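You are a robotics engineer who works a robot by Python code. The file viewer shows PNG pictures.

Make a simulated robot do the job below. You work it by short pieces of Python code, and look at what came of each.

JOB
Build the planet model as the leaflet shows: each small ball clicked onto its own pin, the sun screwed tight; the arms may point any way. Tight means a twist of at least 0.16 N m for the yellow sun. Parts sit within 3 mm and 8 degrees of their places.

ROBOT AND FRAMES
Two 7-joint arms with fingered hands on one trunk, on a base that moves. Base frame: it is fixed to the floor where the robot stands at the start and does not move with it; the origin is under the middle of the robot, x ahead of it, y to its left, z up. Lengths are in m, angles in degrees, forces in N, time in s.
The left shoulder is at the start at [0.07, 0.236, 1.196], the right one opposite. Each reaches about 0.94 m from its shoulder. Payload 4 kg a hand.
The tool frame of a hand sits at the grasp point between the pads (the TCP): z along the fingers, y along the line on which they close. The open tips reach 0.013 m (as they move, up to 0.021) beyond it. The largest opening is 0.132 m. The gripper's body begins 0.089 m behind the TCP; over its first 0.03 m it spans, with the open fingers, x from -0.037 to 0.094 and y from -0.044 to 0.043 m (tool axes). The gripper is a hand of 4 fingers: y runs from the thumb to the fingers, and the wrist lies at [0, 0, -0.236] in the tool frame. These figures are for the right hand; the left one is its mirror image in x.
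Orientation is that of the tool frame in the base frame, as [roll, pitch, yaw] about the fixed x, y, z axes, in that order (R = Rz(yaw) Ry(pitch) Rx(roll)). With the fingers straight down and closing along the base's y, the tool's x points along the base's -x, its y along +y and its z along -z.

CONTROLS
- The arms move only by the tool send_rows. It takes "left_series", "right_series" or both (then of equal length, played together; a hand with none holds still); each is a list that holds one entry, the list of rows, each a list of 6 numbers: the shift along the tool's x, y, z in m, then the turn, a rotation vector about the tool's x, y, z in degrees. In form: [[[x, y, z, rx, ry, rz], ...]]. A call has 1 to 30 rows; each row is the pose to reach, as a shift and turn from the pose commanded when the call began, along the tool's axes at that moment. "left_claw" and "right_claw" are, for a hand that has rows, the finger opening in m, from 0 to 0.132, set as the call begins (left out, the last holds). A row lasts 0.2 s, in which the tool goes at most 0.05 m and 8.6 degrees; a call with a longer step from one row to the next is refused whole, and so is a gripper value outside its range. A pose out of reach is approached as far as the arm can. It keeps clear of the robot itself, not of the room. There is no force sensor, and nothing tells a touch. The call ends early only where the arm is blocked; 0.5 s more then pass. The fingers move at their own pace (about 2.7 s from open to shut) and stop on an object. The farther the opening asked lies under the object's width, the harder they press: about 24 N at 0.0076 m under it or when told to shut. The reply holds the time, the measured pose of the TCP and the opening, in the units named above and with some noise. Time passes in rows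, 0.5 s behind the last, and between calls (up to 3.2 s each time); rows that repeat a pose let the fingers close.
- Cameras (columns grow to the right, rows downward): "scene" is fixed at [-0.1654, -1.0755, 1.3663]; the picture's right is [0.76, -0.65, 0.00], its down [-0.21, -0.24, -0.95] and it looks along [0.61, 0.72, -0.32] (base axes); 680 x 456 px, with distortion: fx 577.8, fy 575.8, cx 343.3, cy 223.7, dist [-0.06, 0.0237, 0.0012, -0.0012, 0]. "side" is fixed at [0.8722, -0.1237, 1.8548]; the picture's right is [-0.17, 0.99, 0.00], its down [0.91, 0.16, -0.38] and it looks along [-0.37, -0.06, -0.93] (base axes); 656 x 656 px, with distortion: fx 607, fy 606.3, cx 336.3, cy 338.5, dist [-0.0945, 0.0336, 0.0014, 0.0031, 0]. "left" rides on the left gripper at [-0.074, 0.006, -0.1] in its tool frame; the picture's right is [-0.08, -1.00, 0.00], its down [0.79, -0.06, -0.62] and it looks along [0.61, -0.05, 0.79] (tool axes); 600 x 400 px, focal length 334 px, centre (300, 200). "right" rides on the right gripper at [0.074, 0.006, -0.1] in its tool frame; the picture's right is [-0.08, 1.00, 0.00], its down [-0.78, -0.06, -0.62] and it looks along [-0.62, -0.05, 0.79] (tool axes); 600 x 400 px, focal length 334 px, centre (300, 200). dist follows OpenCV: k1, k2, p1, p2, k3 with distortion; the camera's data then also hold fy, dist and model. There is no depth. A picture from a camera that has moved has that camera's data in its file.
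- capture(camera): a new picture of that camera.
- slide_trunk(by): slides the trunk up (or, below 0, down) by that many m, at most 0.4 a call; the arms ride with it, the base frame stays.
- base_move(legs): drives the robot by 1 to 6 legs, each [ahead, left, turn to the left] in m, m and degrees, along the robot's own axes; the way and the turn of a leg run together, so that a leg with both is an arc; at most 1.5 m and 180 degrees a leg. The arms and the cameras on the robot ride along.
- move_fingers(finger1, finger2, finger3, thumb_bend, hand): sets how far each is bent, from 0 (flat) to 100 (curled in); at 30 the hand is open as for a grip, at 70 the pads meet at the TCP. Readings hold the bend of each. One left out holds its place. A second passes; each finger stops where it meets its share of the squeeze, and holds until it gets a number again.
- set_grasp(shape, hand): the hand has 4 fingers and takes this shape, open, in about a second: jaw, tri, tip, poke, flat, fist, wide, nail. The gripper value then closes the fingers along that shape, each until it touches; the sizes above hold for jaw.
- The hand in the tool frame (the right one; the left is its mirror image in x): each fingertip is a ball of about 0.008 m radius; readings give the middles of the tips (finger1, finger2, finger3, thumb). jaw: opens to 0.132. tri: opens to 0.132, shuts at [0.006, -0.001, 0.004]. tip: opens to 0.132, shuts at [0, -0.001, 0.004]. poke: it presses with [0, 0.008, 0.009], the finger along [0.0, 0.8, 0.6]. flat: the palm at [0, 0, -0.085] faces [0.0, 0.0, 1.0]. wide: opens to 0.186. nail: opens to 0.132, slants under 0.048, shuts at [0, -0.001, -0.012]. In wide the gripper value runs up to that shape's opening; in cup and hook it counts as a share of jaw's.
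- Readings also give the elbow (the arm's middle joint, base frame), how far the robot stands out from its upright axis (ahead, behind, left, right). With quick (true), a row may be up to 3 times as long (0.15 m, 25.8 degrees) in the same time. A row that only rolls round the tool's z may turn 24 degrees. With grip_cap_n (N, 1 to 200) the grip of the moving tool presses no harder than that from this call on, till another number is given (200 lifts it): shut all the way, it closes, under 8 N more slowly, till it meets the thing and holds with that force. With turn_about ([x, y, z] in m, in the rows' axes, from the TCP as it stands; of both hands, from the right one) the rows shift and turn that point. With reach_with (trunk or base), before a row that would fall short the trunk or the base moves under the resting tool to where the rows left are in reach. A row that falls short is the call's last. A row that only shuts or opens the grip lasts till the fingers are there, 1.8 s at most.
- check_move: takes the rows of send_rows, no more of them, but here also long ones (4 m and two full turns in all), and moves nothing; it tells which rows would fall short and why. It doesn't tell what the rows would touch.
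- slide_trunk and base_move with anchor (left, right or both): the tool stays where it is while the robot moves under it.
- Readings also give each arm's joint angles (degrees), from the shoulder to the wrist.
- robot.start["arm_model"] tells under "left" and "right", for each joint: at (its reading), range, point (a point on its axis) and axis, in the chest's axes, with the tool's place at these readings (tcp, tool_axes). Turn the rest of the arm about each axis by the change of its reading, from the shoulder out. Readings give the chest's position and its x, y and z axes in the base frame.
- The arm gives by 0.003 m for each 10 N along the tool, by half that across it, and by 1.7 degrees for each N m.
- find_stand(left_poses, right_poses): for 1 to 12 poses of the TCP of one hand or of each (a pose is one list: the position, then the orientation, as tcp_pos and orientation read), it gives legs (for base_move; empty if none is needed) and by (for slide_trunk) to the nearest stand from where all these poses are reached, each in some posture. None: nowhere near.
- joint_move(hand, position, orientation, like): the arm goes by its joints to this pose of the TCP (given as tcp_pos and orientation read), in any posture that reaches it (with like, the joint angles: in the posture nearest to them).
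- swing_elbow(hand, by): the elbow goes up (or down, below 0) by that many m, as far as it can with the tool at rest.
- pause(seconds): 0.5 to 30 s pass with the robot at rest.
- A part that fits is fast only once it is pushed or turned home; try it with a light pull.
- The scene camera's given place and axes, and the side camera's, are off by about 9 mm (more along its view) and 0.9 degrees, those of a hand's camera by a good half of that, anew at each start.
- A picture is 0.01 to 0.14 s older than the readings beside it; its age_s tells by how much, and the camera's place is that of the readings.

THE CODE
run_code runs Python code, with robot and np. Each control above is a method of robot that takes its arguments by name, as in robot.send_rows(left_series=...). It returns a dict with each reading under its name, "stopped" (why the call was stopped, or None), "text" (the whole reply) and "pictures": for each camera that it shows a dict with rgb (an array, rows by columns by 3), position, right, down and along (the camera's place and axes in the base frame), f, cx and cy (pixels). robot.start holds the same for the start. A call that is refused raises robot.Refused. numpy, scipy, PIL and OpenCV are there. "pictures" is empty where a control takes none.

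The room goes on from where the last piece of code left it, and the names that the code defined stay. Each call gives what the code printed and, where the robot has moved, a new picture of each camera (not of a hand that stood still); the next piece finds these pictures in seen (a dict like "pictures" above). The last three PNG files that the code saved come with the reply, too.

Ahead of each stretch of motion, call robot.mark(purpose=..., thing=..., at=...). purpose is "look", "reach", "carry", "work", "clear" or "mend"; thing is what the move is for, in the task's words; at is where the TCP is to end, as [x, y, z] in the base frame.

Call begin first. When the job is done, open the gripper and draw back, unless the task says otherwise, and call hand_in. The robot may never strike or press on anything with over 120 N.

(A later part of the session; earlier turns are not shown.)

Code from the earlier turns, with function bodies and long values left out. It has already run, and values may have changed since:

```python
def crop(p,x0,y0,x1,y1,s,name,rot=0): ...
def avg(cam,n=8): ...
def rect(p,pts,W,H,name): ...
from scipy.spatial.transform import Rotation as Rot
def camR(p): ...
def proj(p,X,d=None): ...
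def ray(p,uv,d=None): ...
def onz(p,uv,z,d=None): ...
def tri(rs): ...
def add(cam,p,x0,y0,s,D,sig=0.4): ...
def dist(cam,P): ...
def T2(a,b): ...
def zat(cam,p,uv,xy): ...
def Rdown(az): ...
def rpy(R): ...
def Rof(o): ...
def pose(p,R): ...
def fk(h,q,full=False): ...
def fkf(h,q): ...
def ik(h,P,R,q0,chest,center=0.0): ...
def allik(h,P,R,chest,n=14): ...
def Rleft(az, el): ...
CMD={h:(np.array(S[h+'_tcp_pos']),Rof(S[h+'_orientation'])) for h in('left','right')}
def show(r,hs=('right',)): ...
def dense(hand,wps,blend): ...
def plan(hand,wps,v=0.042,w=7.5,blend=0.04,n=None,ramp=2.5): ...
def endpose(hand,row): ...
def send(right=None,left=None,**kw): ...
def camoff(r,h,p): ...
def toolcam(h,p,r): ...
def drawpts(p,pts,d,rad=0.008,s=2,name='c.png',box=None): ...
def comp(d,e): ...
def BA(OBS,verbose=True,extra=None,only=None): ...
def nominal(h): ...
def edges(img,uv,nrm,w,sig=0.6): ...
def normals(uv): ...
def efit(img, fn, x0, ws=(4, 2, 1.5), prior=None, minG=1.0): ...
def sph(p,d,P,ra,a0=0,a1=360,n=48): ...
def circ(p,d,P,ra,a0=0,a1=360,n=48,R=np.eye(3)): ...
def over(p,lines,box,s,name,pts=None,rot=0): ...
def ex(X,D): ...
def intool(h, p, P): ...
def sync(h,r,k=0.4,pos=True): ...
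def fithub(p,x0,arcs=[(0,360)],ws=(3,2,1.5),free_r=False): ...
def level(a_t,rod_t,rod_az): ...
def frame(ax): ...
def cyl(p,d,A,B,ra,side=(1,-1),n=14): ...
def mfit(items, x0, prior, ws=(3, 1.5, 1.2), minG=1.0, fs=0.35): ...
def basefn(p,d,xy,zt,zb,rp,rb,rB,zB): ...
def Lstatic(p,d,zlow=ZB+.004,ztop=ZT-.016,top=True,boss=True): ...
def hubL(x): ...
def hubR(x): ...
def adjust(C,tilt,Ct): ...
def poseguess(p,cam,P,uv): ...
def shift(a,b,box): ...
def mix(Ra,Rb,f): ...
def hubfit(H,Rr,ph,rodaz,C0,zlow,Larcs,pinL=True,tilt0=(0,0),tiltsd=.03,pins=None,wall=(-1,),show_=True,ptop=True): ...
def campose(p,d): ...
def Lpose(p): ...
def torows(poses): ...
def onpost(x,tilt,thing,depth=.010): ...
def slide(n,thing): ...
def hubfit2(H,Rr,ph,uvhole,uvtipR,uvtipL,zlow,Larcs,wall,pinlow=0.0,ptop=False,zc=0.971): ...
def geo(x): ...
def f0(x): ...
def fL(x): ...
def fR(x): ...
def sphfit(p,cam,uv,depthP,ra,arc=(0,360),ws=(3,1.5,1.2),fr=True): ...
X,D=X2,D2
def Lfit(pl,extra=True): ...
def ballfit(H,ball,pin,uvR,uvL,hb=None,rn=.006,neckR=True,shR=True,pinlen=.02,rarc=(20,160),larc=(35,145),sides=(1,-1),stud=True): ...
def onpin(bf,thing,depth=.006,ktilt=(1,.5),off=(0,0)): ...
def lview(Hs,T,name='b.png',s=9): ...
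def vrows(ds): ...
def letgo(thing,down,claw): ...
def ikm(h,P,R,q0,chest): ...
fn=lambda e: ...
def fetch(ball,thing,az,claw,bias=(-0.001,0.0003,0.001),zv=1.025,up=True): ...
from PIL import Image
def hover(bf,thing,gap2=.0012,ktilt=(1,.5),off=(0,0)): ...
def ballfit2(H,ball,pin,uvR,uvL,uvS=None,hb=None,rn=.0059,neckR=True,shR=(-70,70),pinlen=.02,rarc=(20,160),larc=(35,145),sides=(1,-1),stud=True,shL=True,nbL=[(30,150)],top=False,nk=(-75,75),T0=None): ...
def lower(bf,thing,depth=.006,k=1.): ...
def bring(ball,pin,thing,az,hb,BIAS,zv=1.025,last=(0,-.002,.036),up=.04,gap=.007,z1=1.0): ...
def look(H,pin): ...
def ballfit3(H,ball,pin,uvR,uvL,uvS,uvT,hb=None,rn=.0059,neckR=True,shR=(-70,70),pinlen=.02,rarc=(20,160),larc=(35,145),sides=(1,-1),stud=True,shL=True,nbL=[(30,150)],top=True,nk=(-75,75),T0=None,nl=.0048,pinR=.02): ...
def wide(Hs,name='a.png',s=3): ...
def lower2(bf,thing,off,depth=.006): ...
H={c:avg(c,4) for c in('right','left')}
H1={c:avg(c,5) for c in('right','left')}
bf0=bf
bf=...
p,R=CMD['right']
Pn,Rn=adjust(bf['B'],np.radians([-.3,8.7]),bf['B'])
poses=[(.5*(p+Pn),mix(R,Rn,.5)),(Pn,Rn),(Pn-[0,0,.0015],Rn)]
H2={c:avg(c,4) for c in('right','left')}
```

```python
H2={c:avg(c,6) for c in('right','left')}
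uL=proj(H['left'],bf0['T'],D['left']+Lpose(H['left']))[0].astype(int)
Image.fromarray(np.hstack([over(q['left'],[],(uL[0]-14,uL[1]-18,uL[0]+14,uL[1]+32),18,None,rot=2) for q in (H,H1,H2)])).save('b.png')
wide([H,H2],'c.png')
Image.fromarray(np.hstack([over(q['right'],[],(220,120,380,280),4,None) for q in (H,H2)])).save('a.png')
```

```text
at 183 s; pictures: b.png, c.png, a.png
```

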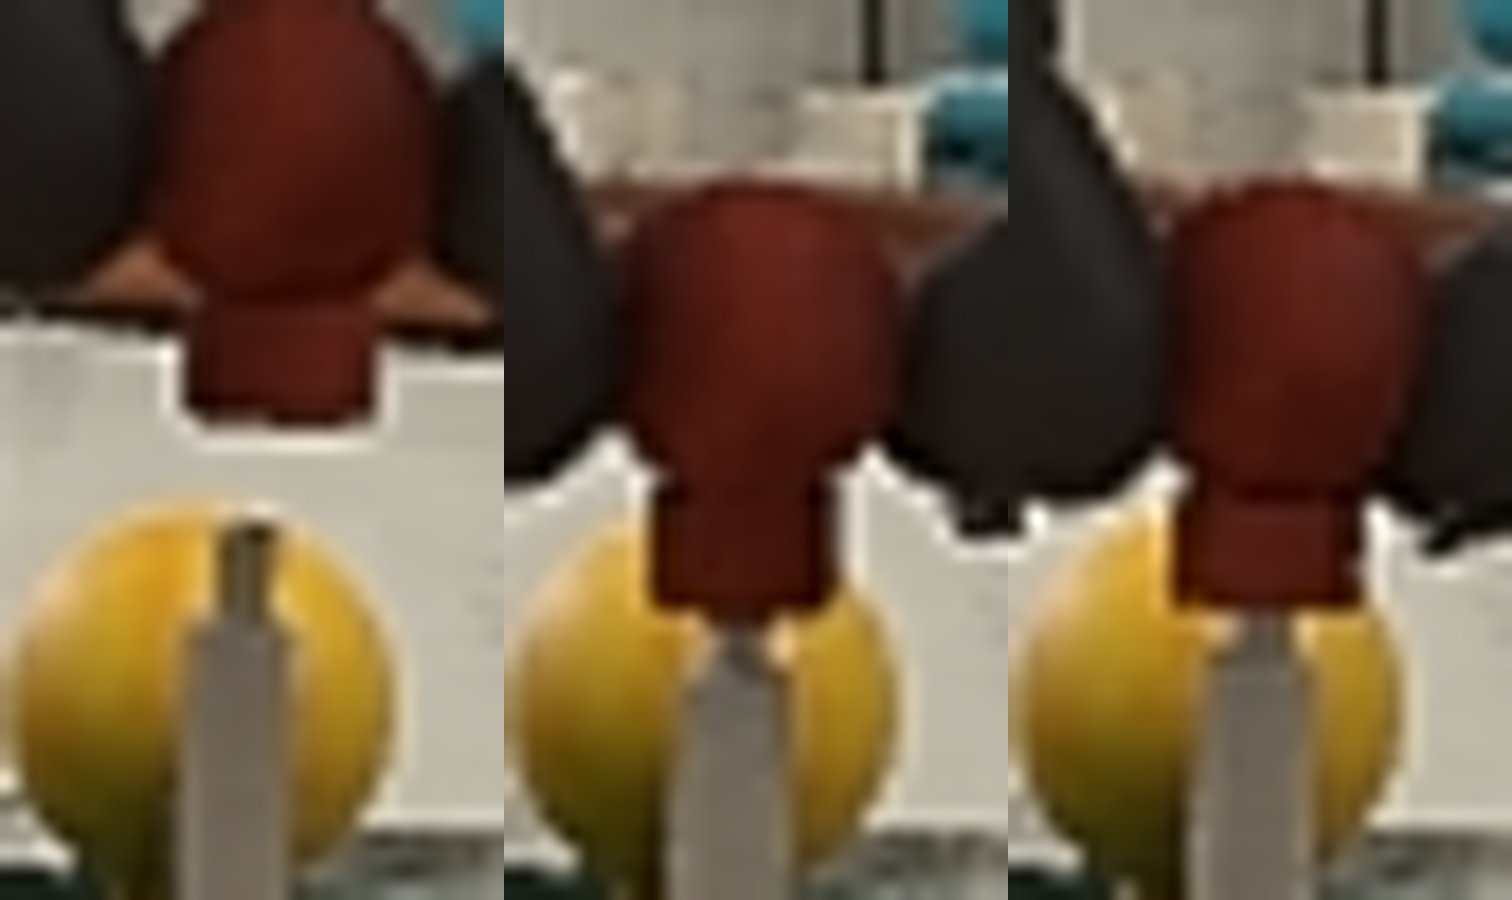

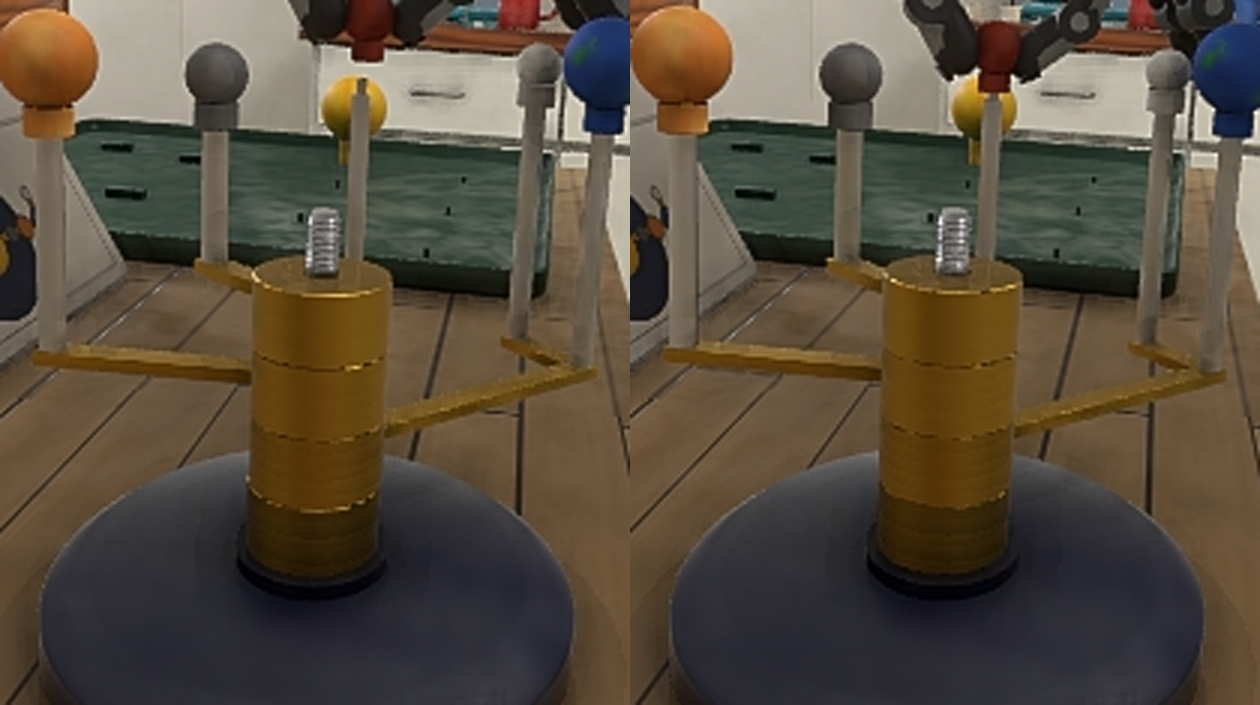

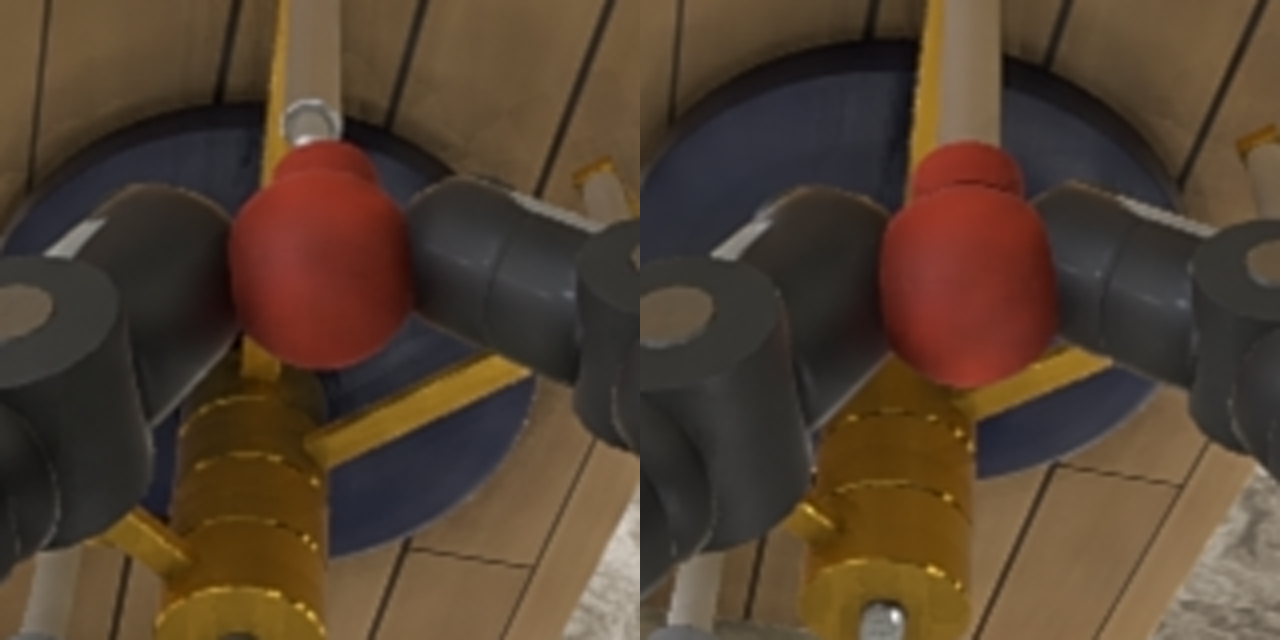

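```python
p,R=CMD['right']
poses=[(p+[0,-.0001*k,-.001*k],R) for k in (1,2,3)]
robot.mark(purpose='work',thing='red ball',at=poses[-1][0].tolist())
r=send(torows(poses))
H3={c:avg(c,5) for c in('right','left')}
Image.fromarray(np.hstack([over(q['left'],[],(uL[0]-14,uL[1]-22,uL[0]+14,uL[1]+28),18,None,rot=2) for q in (H,H2,H3)])).save('b.png')
wide([H,H3],'c.png')
Image.fromarray(np.hstack([over(q['right'],[],(220,120,380,280),4,None) for q in (H2,H3)])).save('a.png')
```

```text
t 183.6 stopped None
right [ 0.5768 -0.0553  0.9769] [-178.2, 8.3, -77.9] err mm [ 2.1 -0.9 -0.5] deg [-0.11 -0.32 -0.05] w 0.0139 bend [16.0, 68.0, 18.0, 67.0]
   q [98.6, 26.1, -114.2, 117.3, -59.9, -2.2, -13.3] tips [[0.0226, 0.0882, -0.0015], [-0.0002, 0.0122, 0.0037], [-0.0229, 0.0841, 0.0019], [0.0004, -0.0123, 0.0019]]
   chest [0.1557, 0.0024, 1.3582] [0.1516, -0.0019, -0.0]
at 184 s; pictures: scene, side, b.png, c.png, a.png
```

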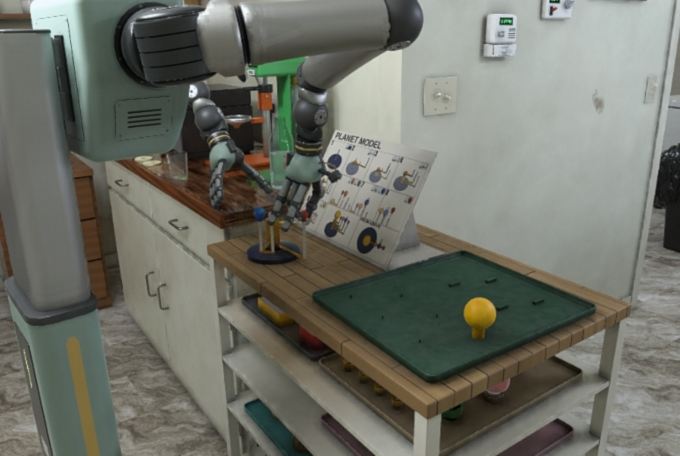

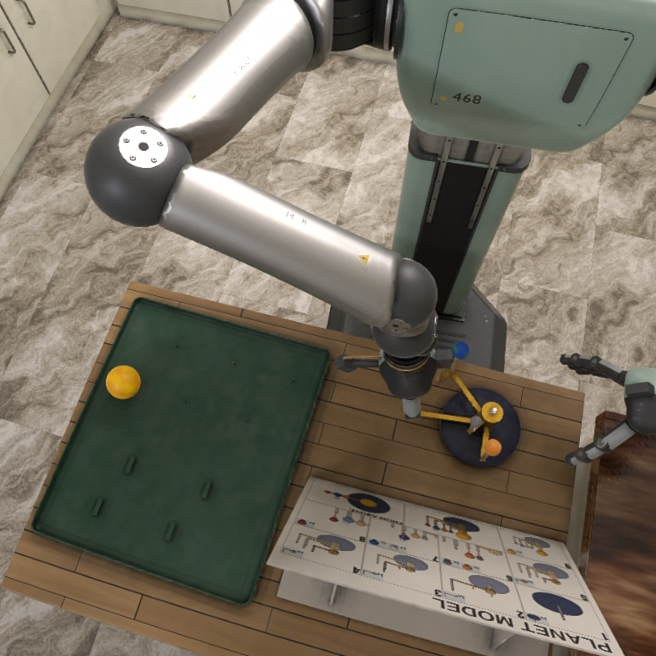

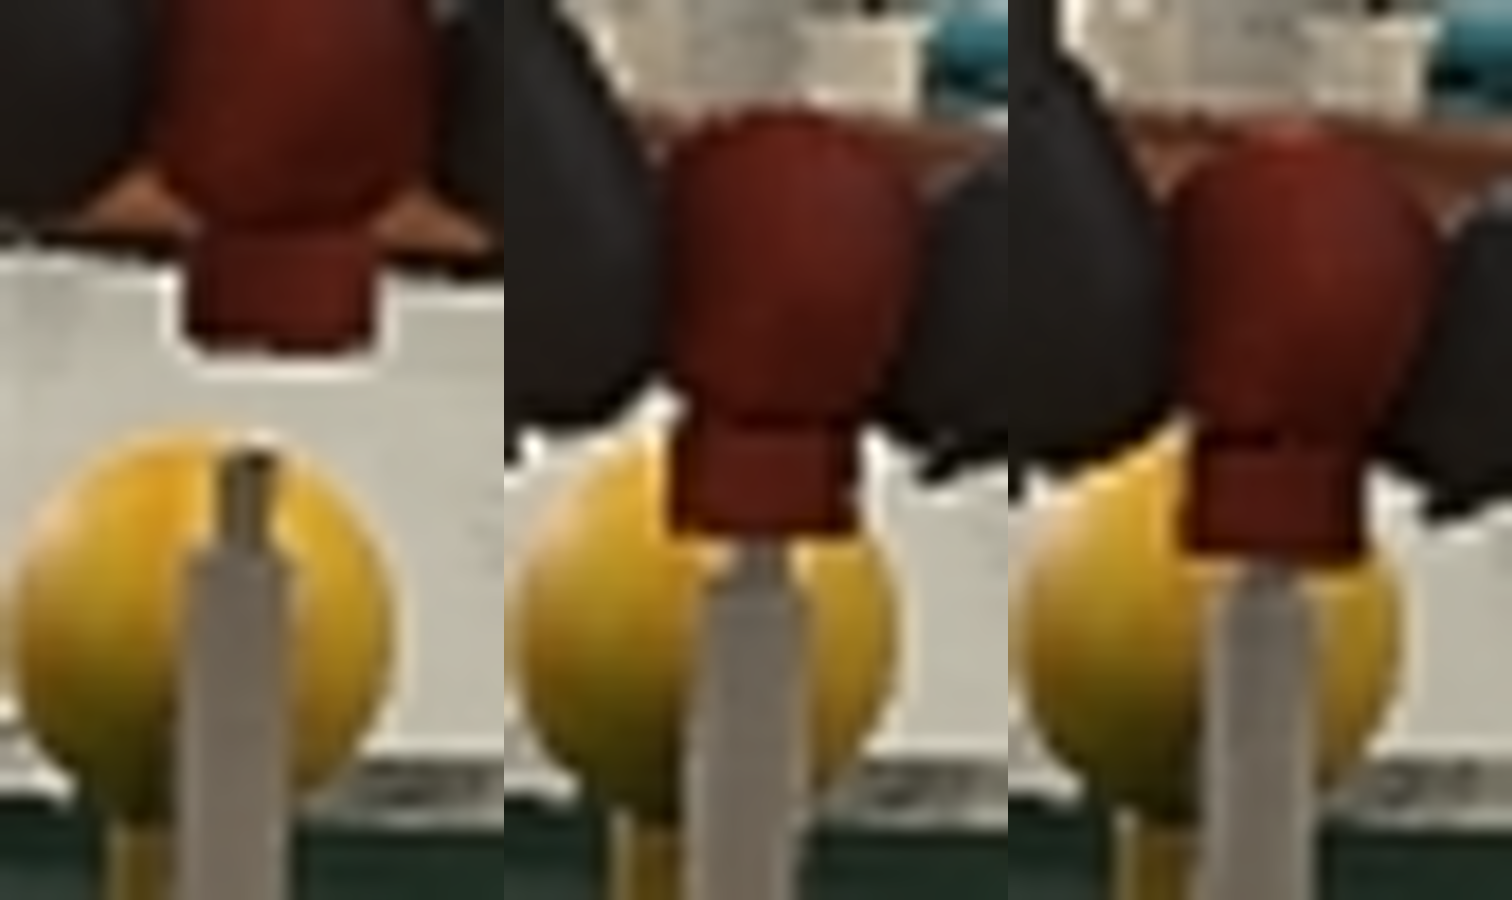

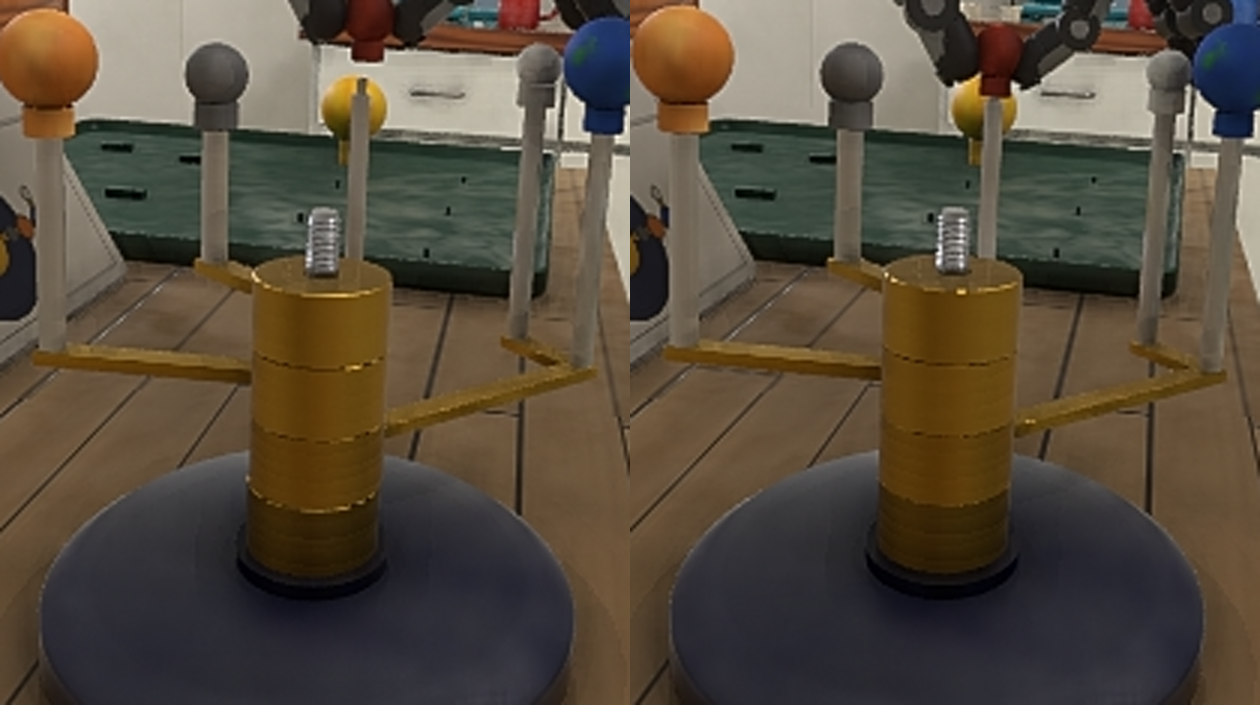

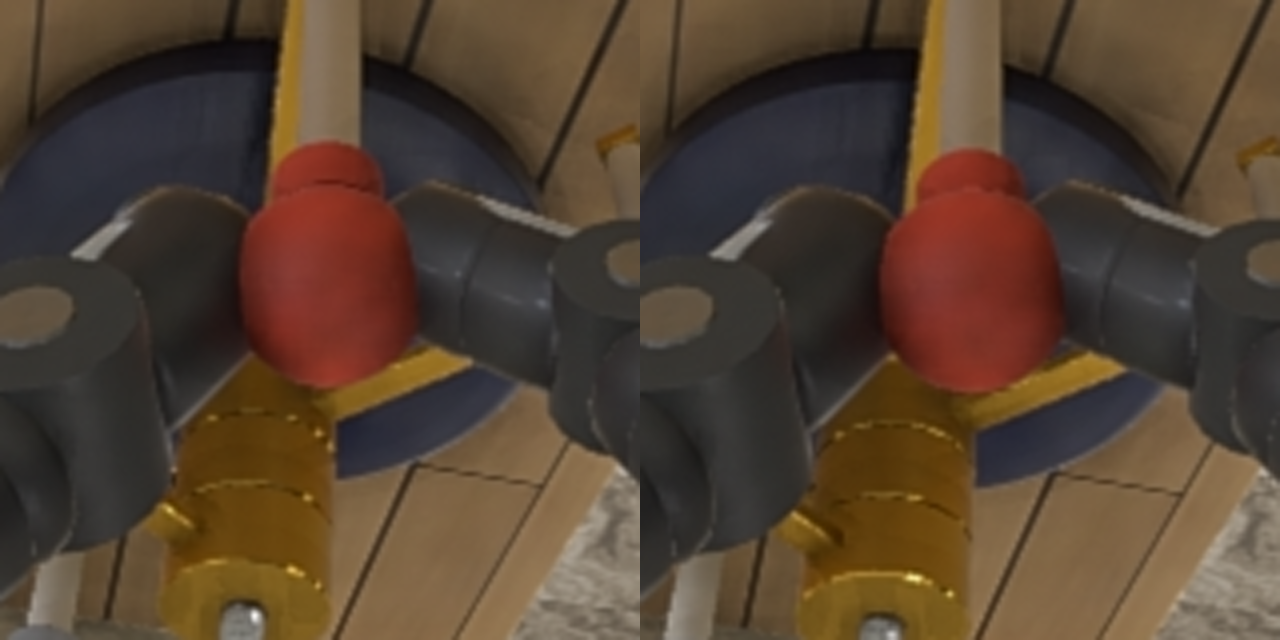

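```python
p,R=CMD['right']
poses=[(p+d,R) for d in ([0,-.0013,0],[0,-.0014,-.0012],[0,-.0015,-.0024],[0,-.0015,-.0036])]
robot.mark(purpose='work',thing='red ball',at=poses[-1][0].tolist())
r=send(torows(poses))
H4={c:avg(c,5) for c in('right','left')}
Image.fromarray(np.hstack([over(q['left'],[],(uL[0]-14,uL[1]-22,uL[0]+14,uL[1]+28),18,None,rot=2) for q in (H,H3,H4)])).save('b.png')
wide([H,H4],'c.png')
Image.fromarray(np.hstack([over(q['right'],[],(220,120,380,280),4,None) for q in (H3,H4)])).save('a.png')
```

```text
t 184.8 stopped None
right [ 0.5759 -0.0572  0.9738] [-178.2, 8.3, -77.9] err mm [ 1.2 -1.3 -0. ] deg [-0.11 -0.32 -0.05] w 0.0139 bend [16.0, 68.0, 18.0, 67.0]
   q [98.2, 26.2, -114.4, 117.2, -59.6, -2.7, -13.6] tips [[0.0226, 0.0882, -0.0015], [-0.0002, 0.0122, 0.0037], [-0.0229, 0.0841, 0.0019], [0.0004, -0.0123, 0.0019]]
   chest [0.1549, 0.0014, 1.3583] [0.1516, -0.0019, -0.0]
at 185 s; pictures: scene, right, side, b.png, c.png, a.png
```

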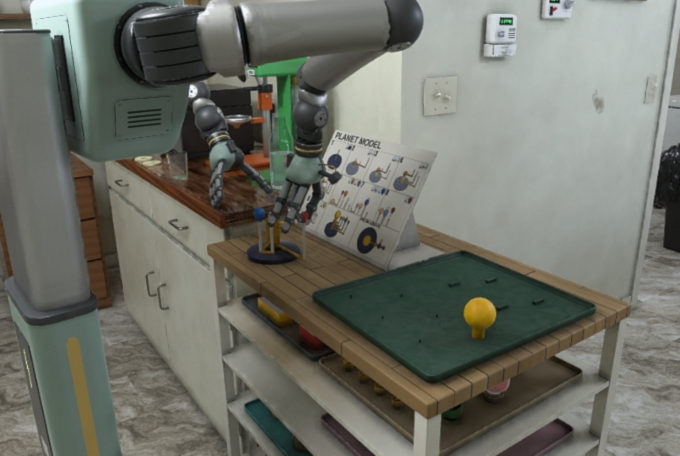

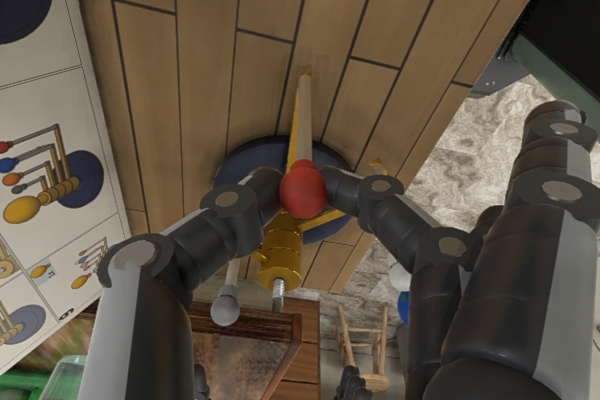

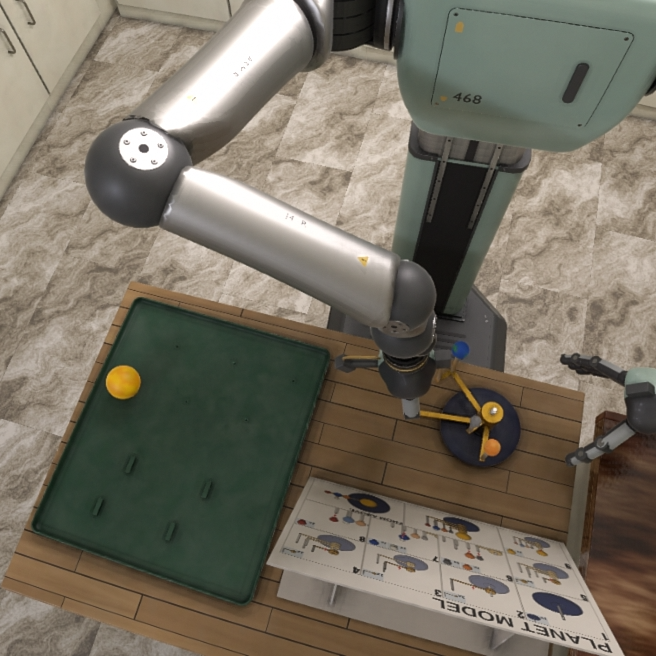

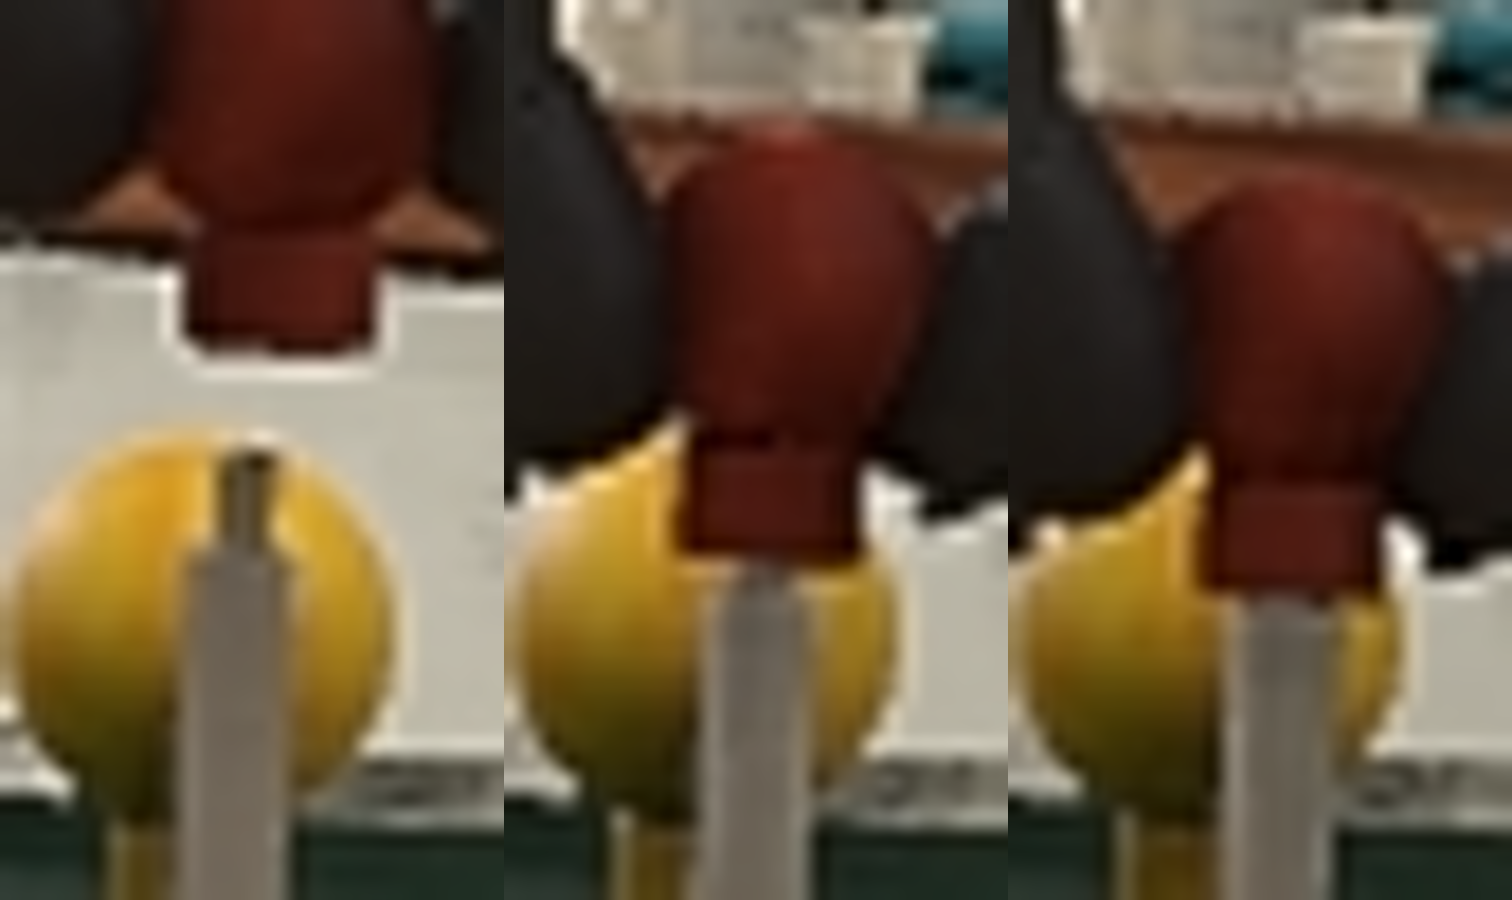

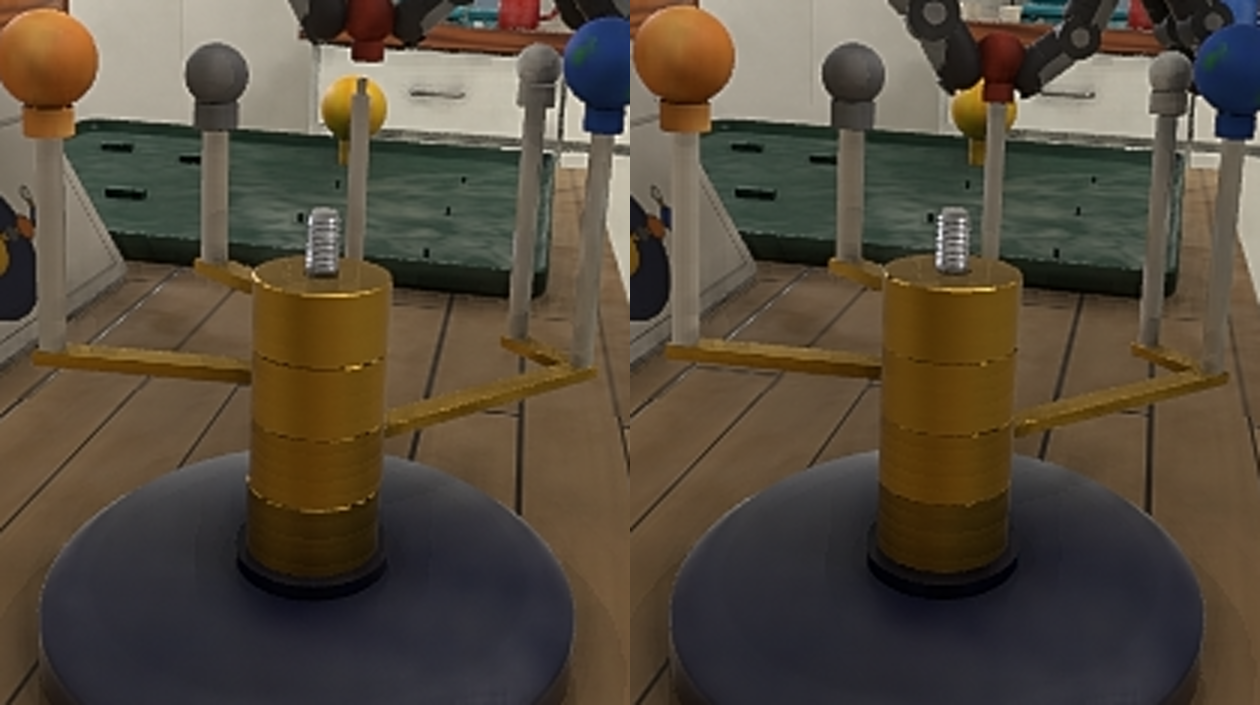

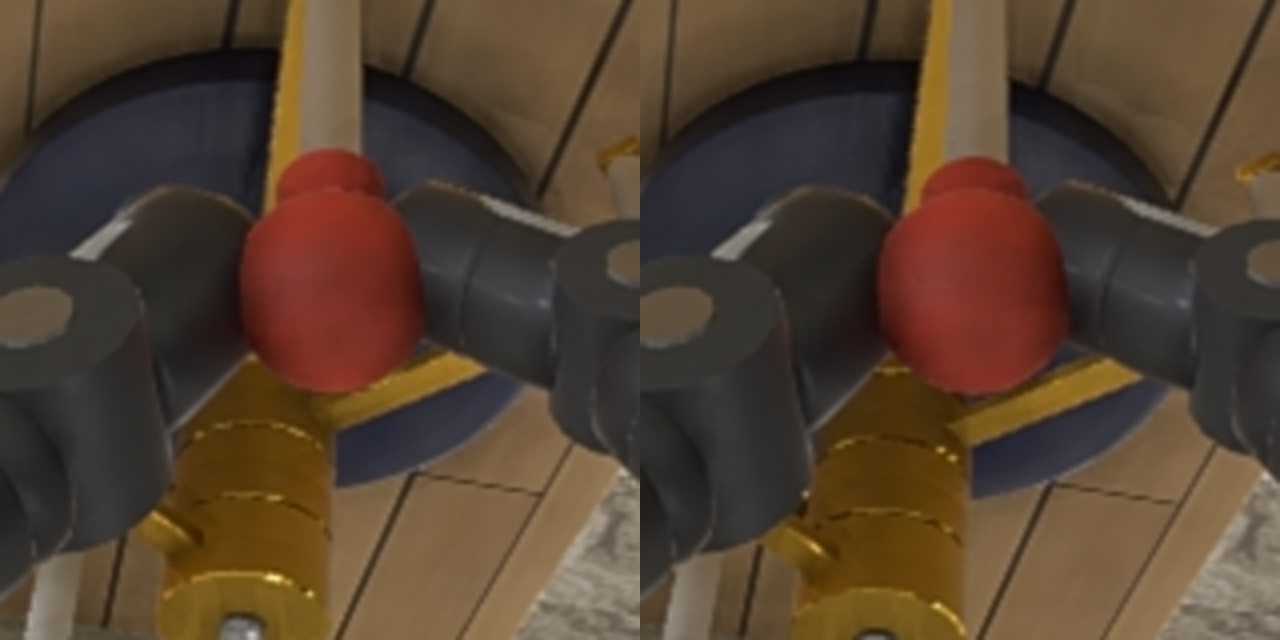

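```python
p,R=CMD['right']
poses=[(p+d,R) for d in ([0,-.0001,-.001],[0,-.0002,-.002])]
robot.mark(purpose='work',thing='red ball',at=poses[-1][0].tolist())
r=send(torows(poses))
H5={c:avg(c,5) for c in('right','left')}
Image.fromarray(np.hstack([over(q['left'],[],(uL[0]-16,uL[1]-22,uL[0]+12,uL[1]+28),18,None,rot=2) for q in (H,H4,H5)])).save('b.png')
wide([H,H5],'c.png')
Image.fromarray(np.hstack([over(q['right'],[],(220,120,380,280),4,None) for q in (H4,H5)])).save('a.png')
```

```text
t 185.3 stopped None
right [ 0.5773 -0.0557  0.9727] [-178.2, 8.3, -77.9] err mm [2.6 0.4 0.9] deg [-0.11 -0.32 -0.05] w 0.014 bend [16.0, 68.0, 18.0, 67.0]
   q [98.1, 26.2, -114.4, 117.1, -59.6, -2.7, -13.7] tips [[0.0226, 0.0882, -0.0015], [-0.0002, 0.0122, 0.0037], [-0.0229, 0.0841, 0.0019], [0.0004, -0.0123, 0.0019]]
   chest [0.1548, 0.0014, 1.3583] [0.1516, -0.0019, -0.0]
at 185 s; pictures: scene, side, b.png, c.png, a.png
```

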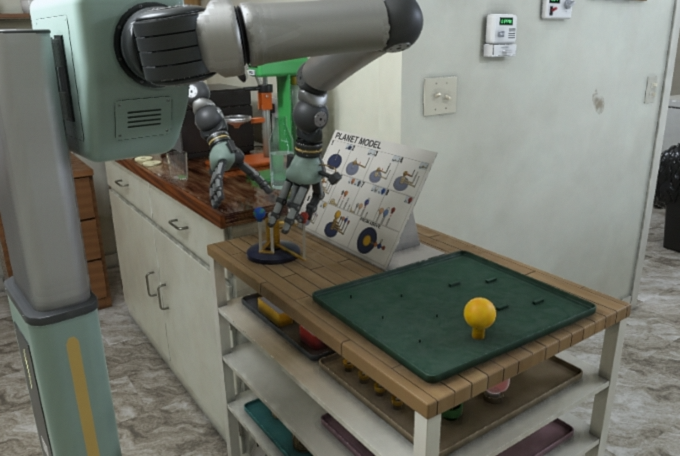

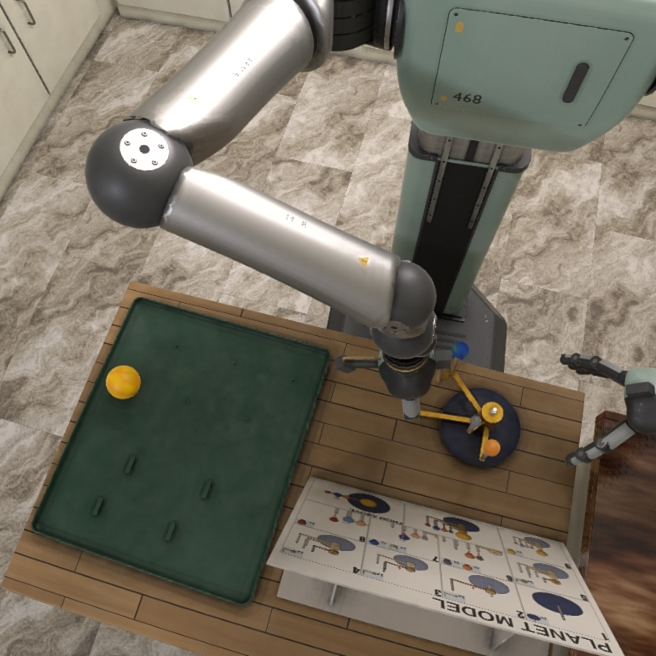

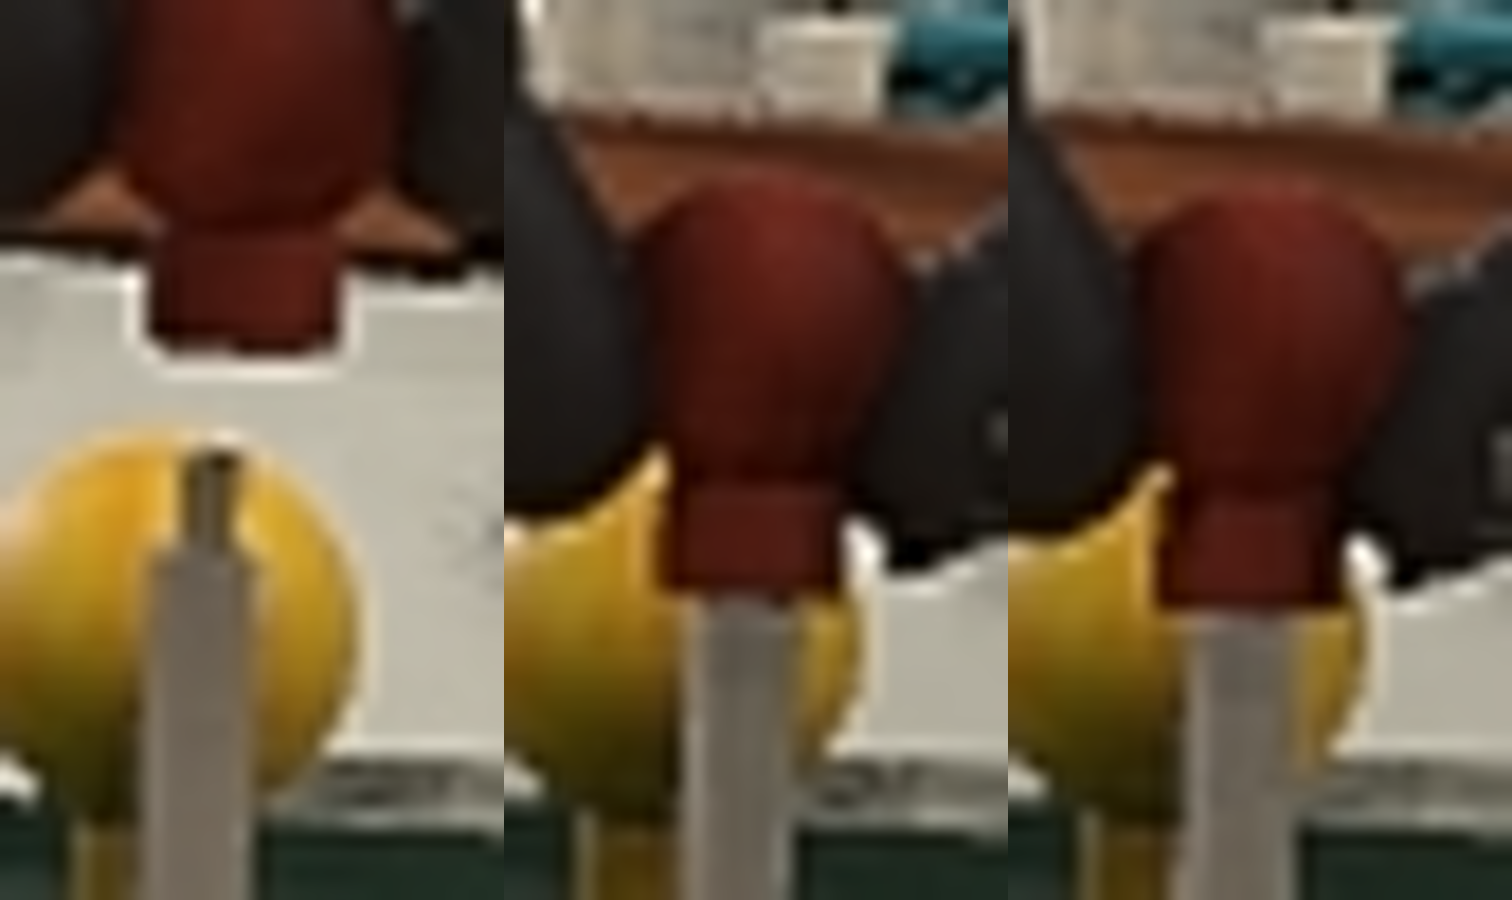

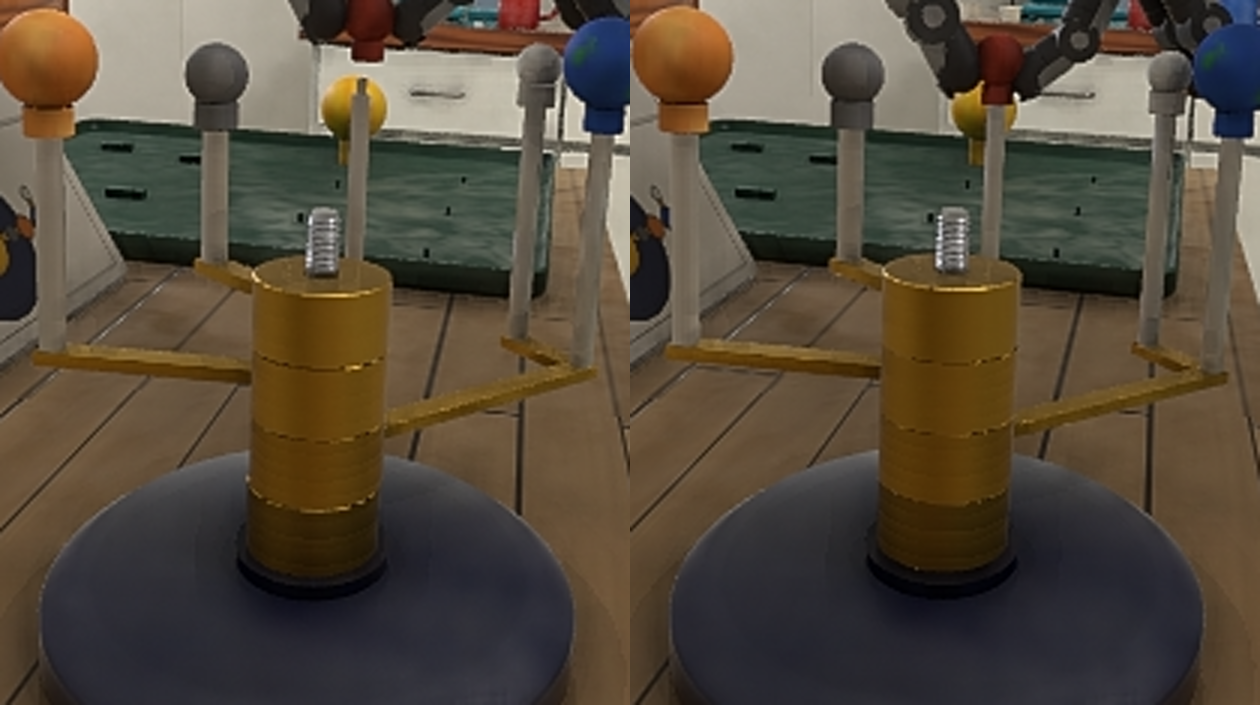

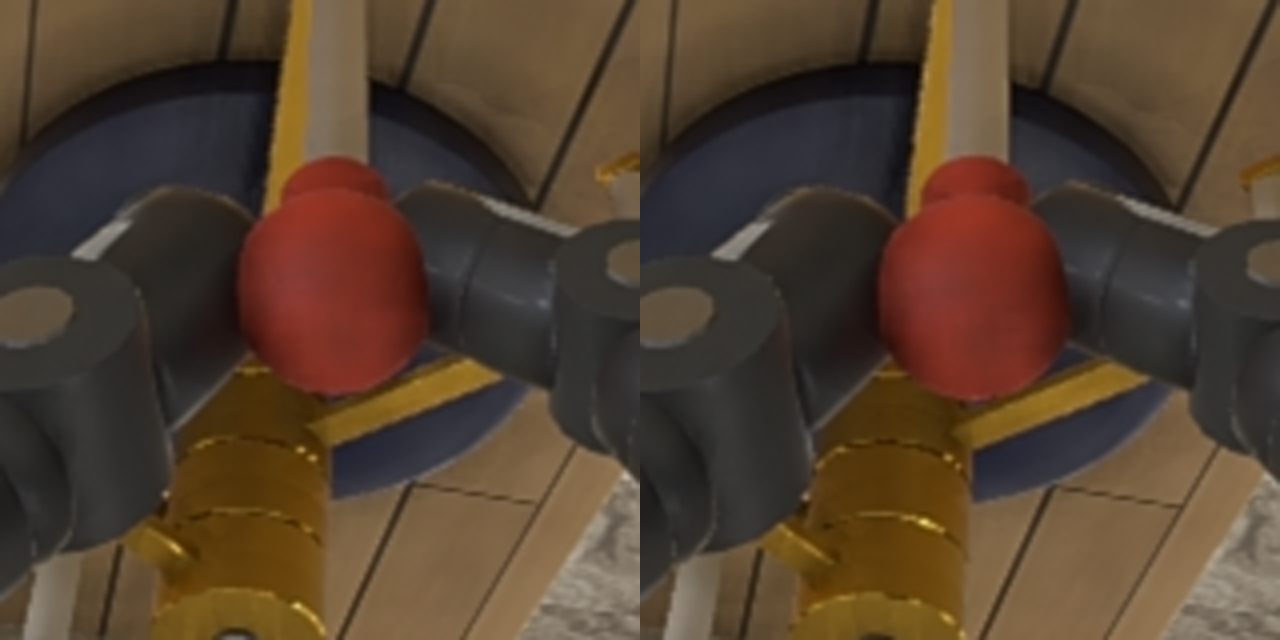

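```python
p,R=CMD['right']
poses=[(p+d,R) for d in ([0,.001,.003],[0,.0028,.0055],[0,.0036,.008])]
robot.mark(purpose='work',thing='red ball',at=poses[-1][0].tolist())
r=send(torows(poses))
H6={c:avg(c,5) for c in('right','left')}
Image.fromarray(np.hstack([over(q['left'],[],(uL[0]-16,uL[1]-22,uL[0]+12,uL[1]+28),18,None,rot=2) for q in (H,H5,H6)])).save('b.png')
wide([H,H6],'c.png')
Image.fromarray(np.hstack([over(q['right'],[],(220,50,380,250),4,None) for q in (H5,H6)])).save('a.png')
```

```text
t 186.5 stopped None
right [ 0.5752 -0.054   0.978 ] [-178.2, 8.2, -77.8] err mm [ 0.5 -1.5 -1.8] deg [-0.21 -0.34  0.05] w 0.0139 bend [16.0, 68.0, 18.0, 67.0]
   q [98.5, 25.8, -113.9, 117.3, -60.1, -2.3, -12.9] tips [[0.0226, 0.0882, -0.0015], [-0.0002, 0.0122, 0.0037], [-0.0229, 0.0841, 0.0019], [0.0004, -0.0123, 0.0019]]
   chest [0.1553, 0.0017, 1.3582] [0.1516, -0.0019, -0.0]
at 186 s; pictures: scene, right, side, b.png, c.png, a.png
```

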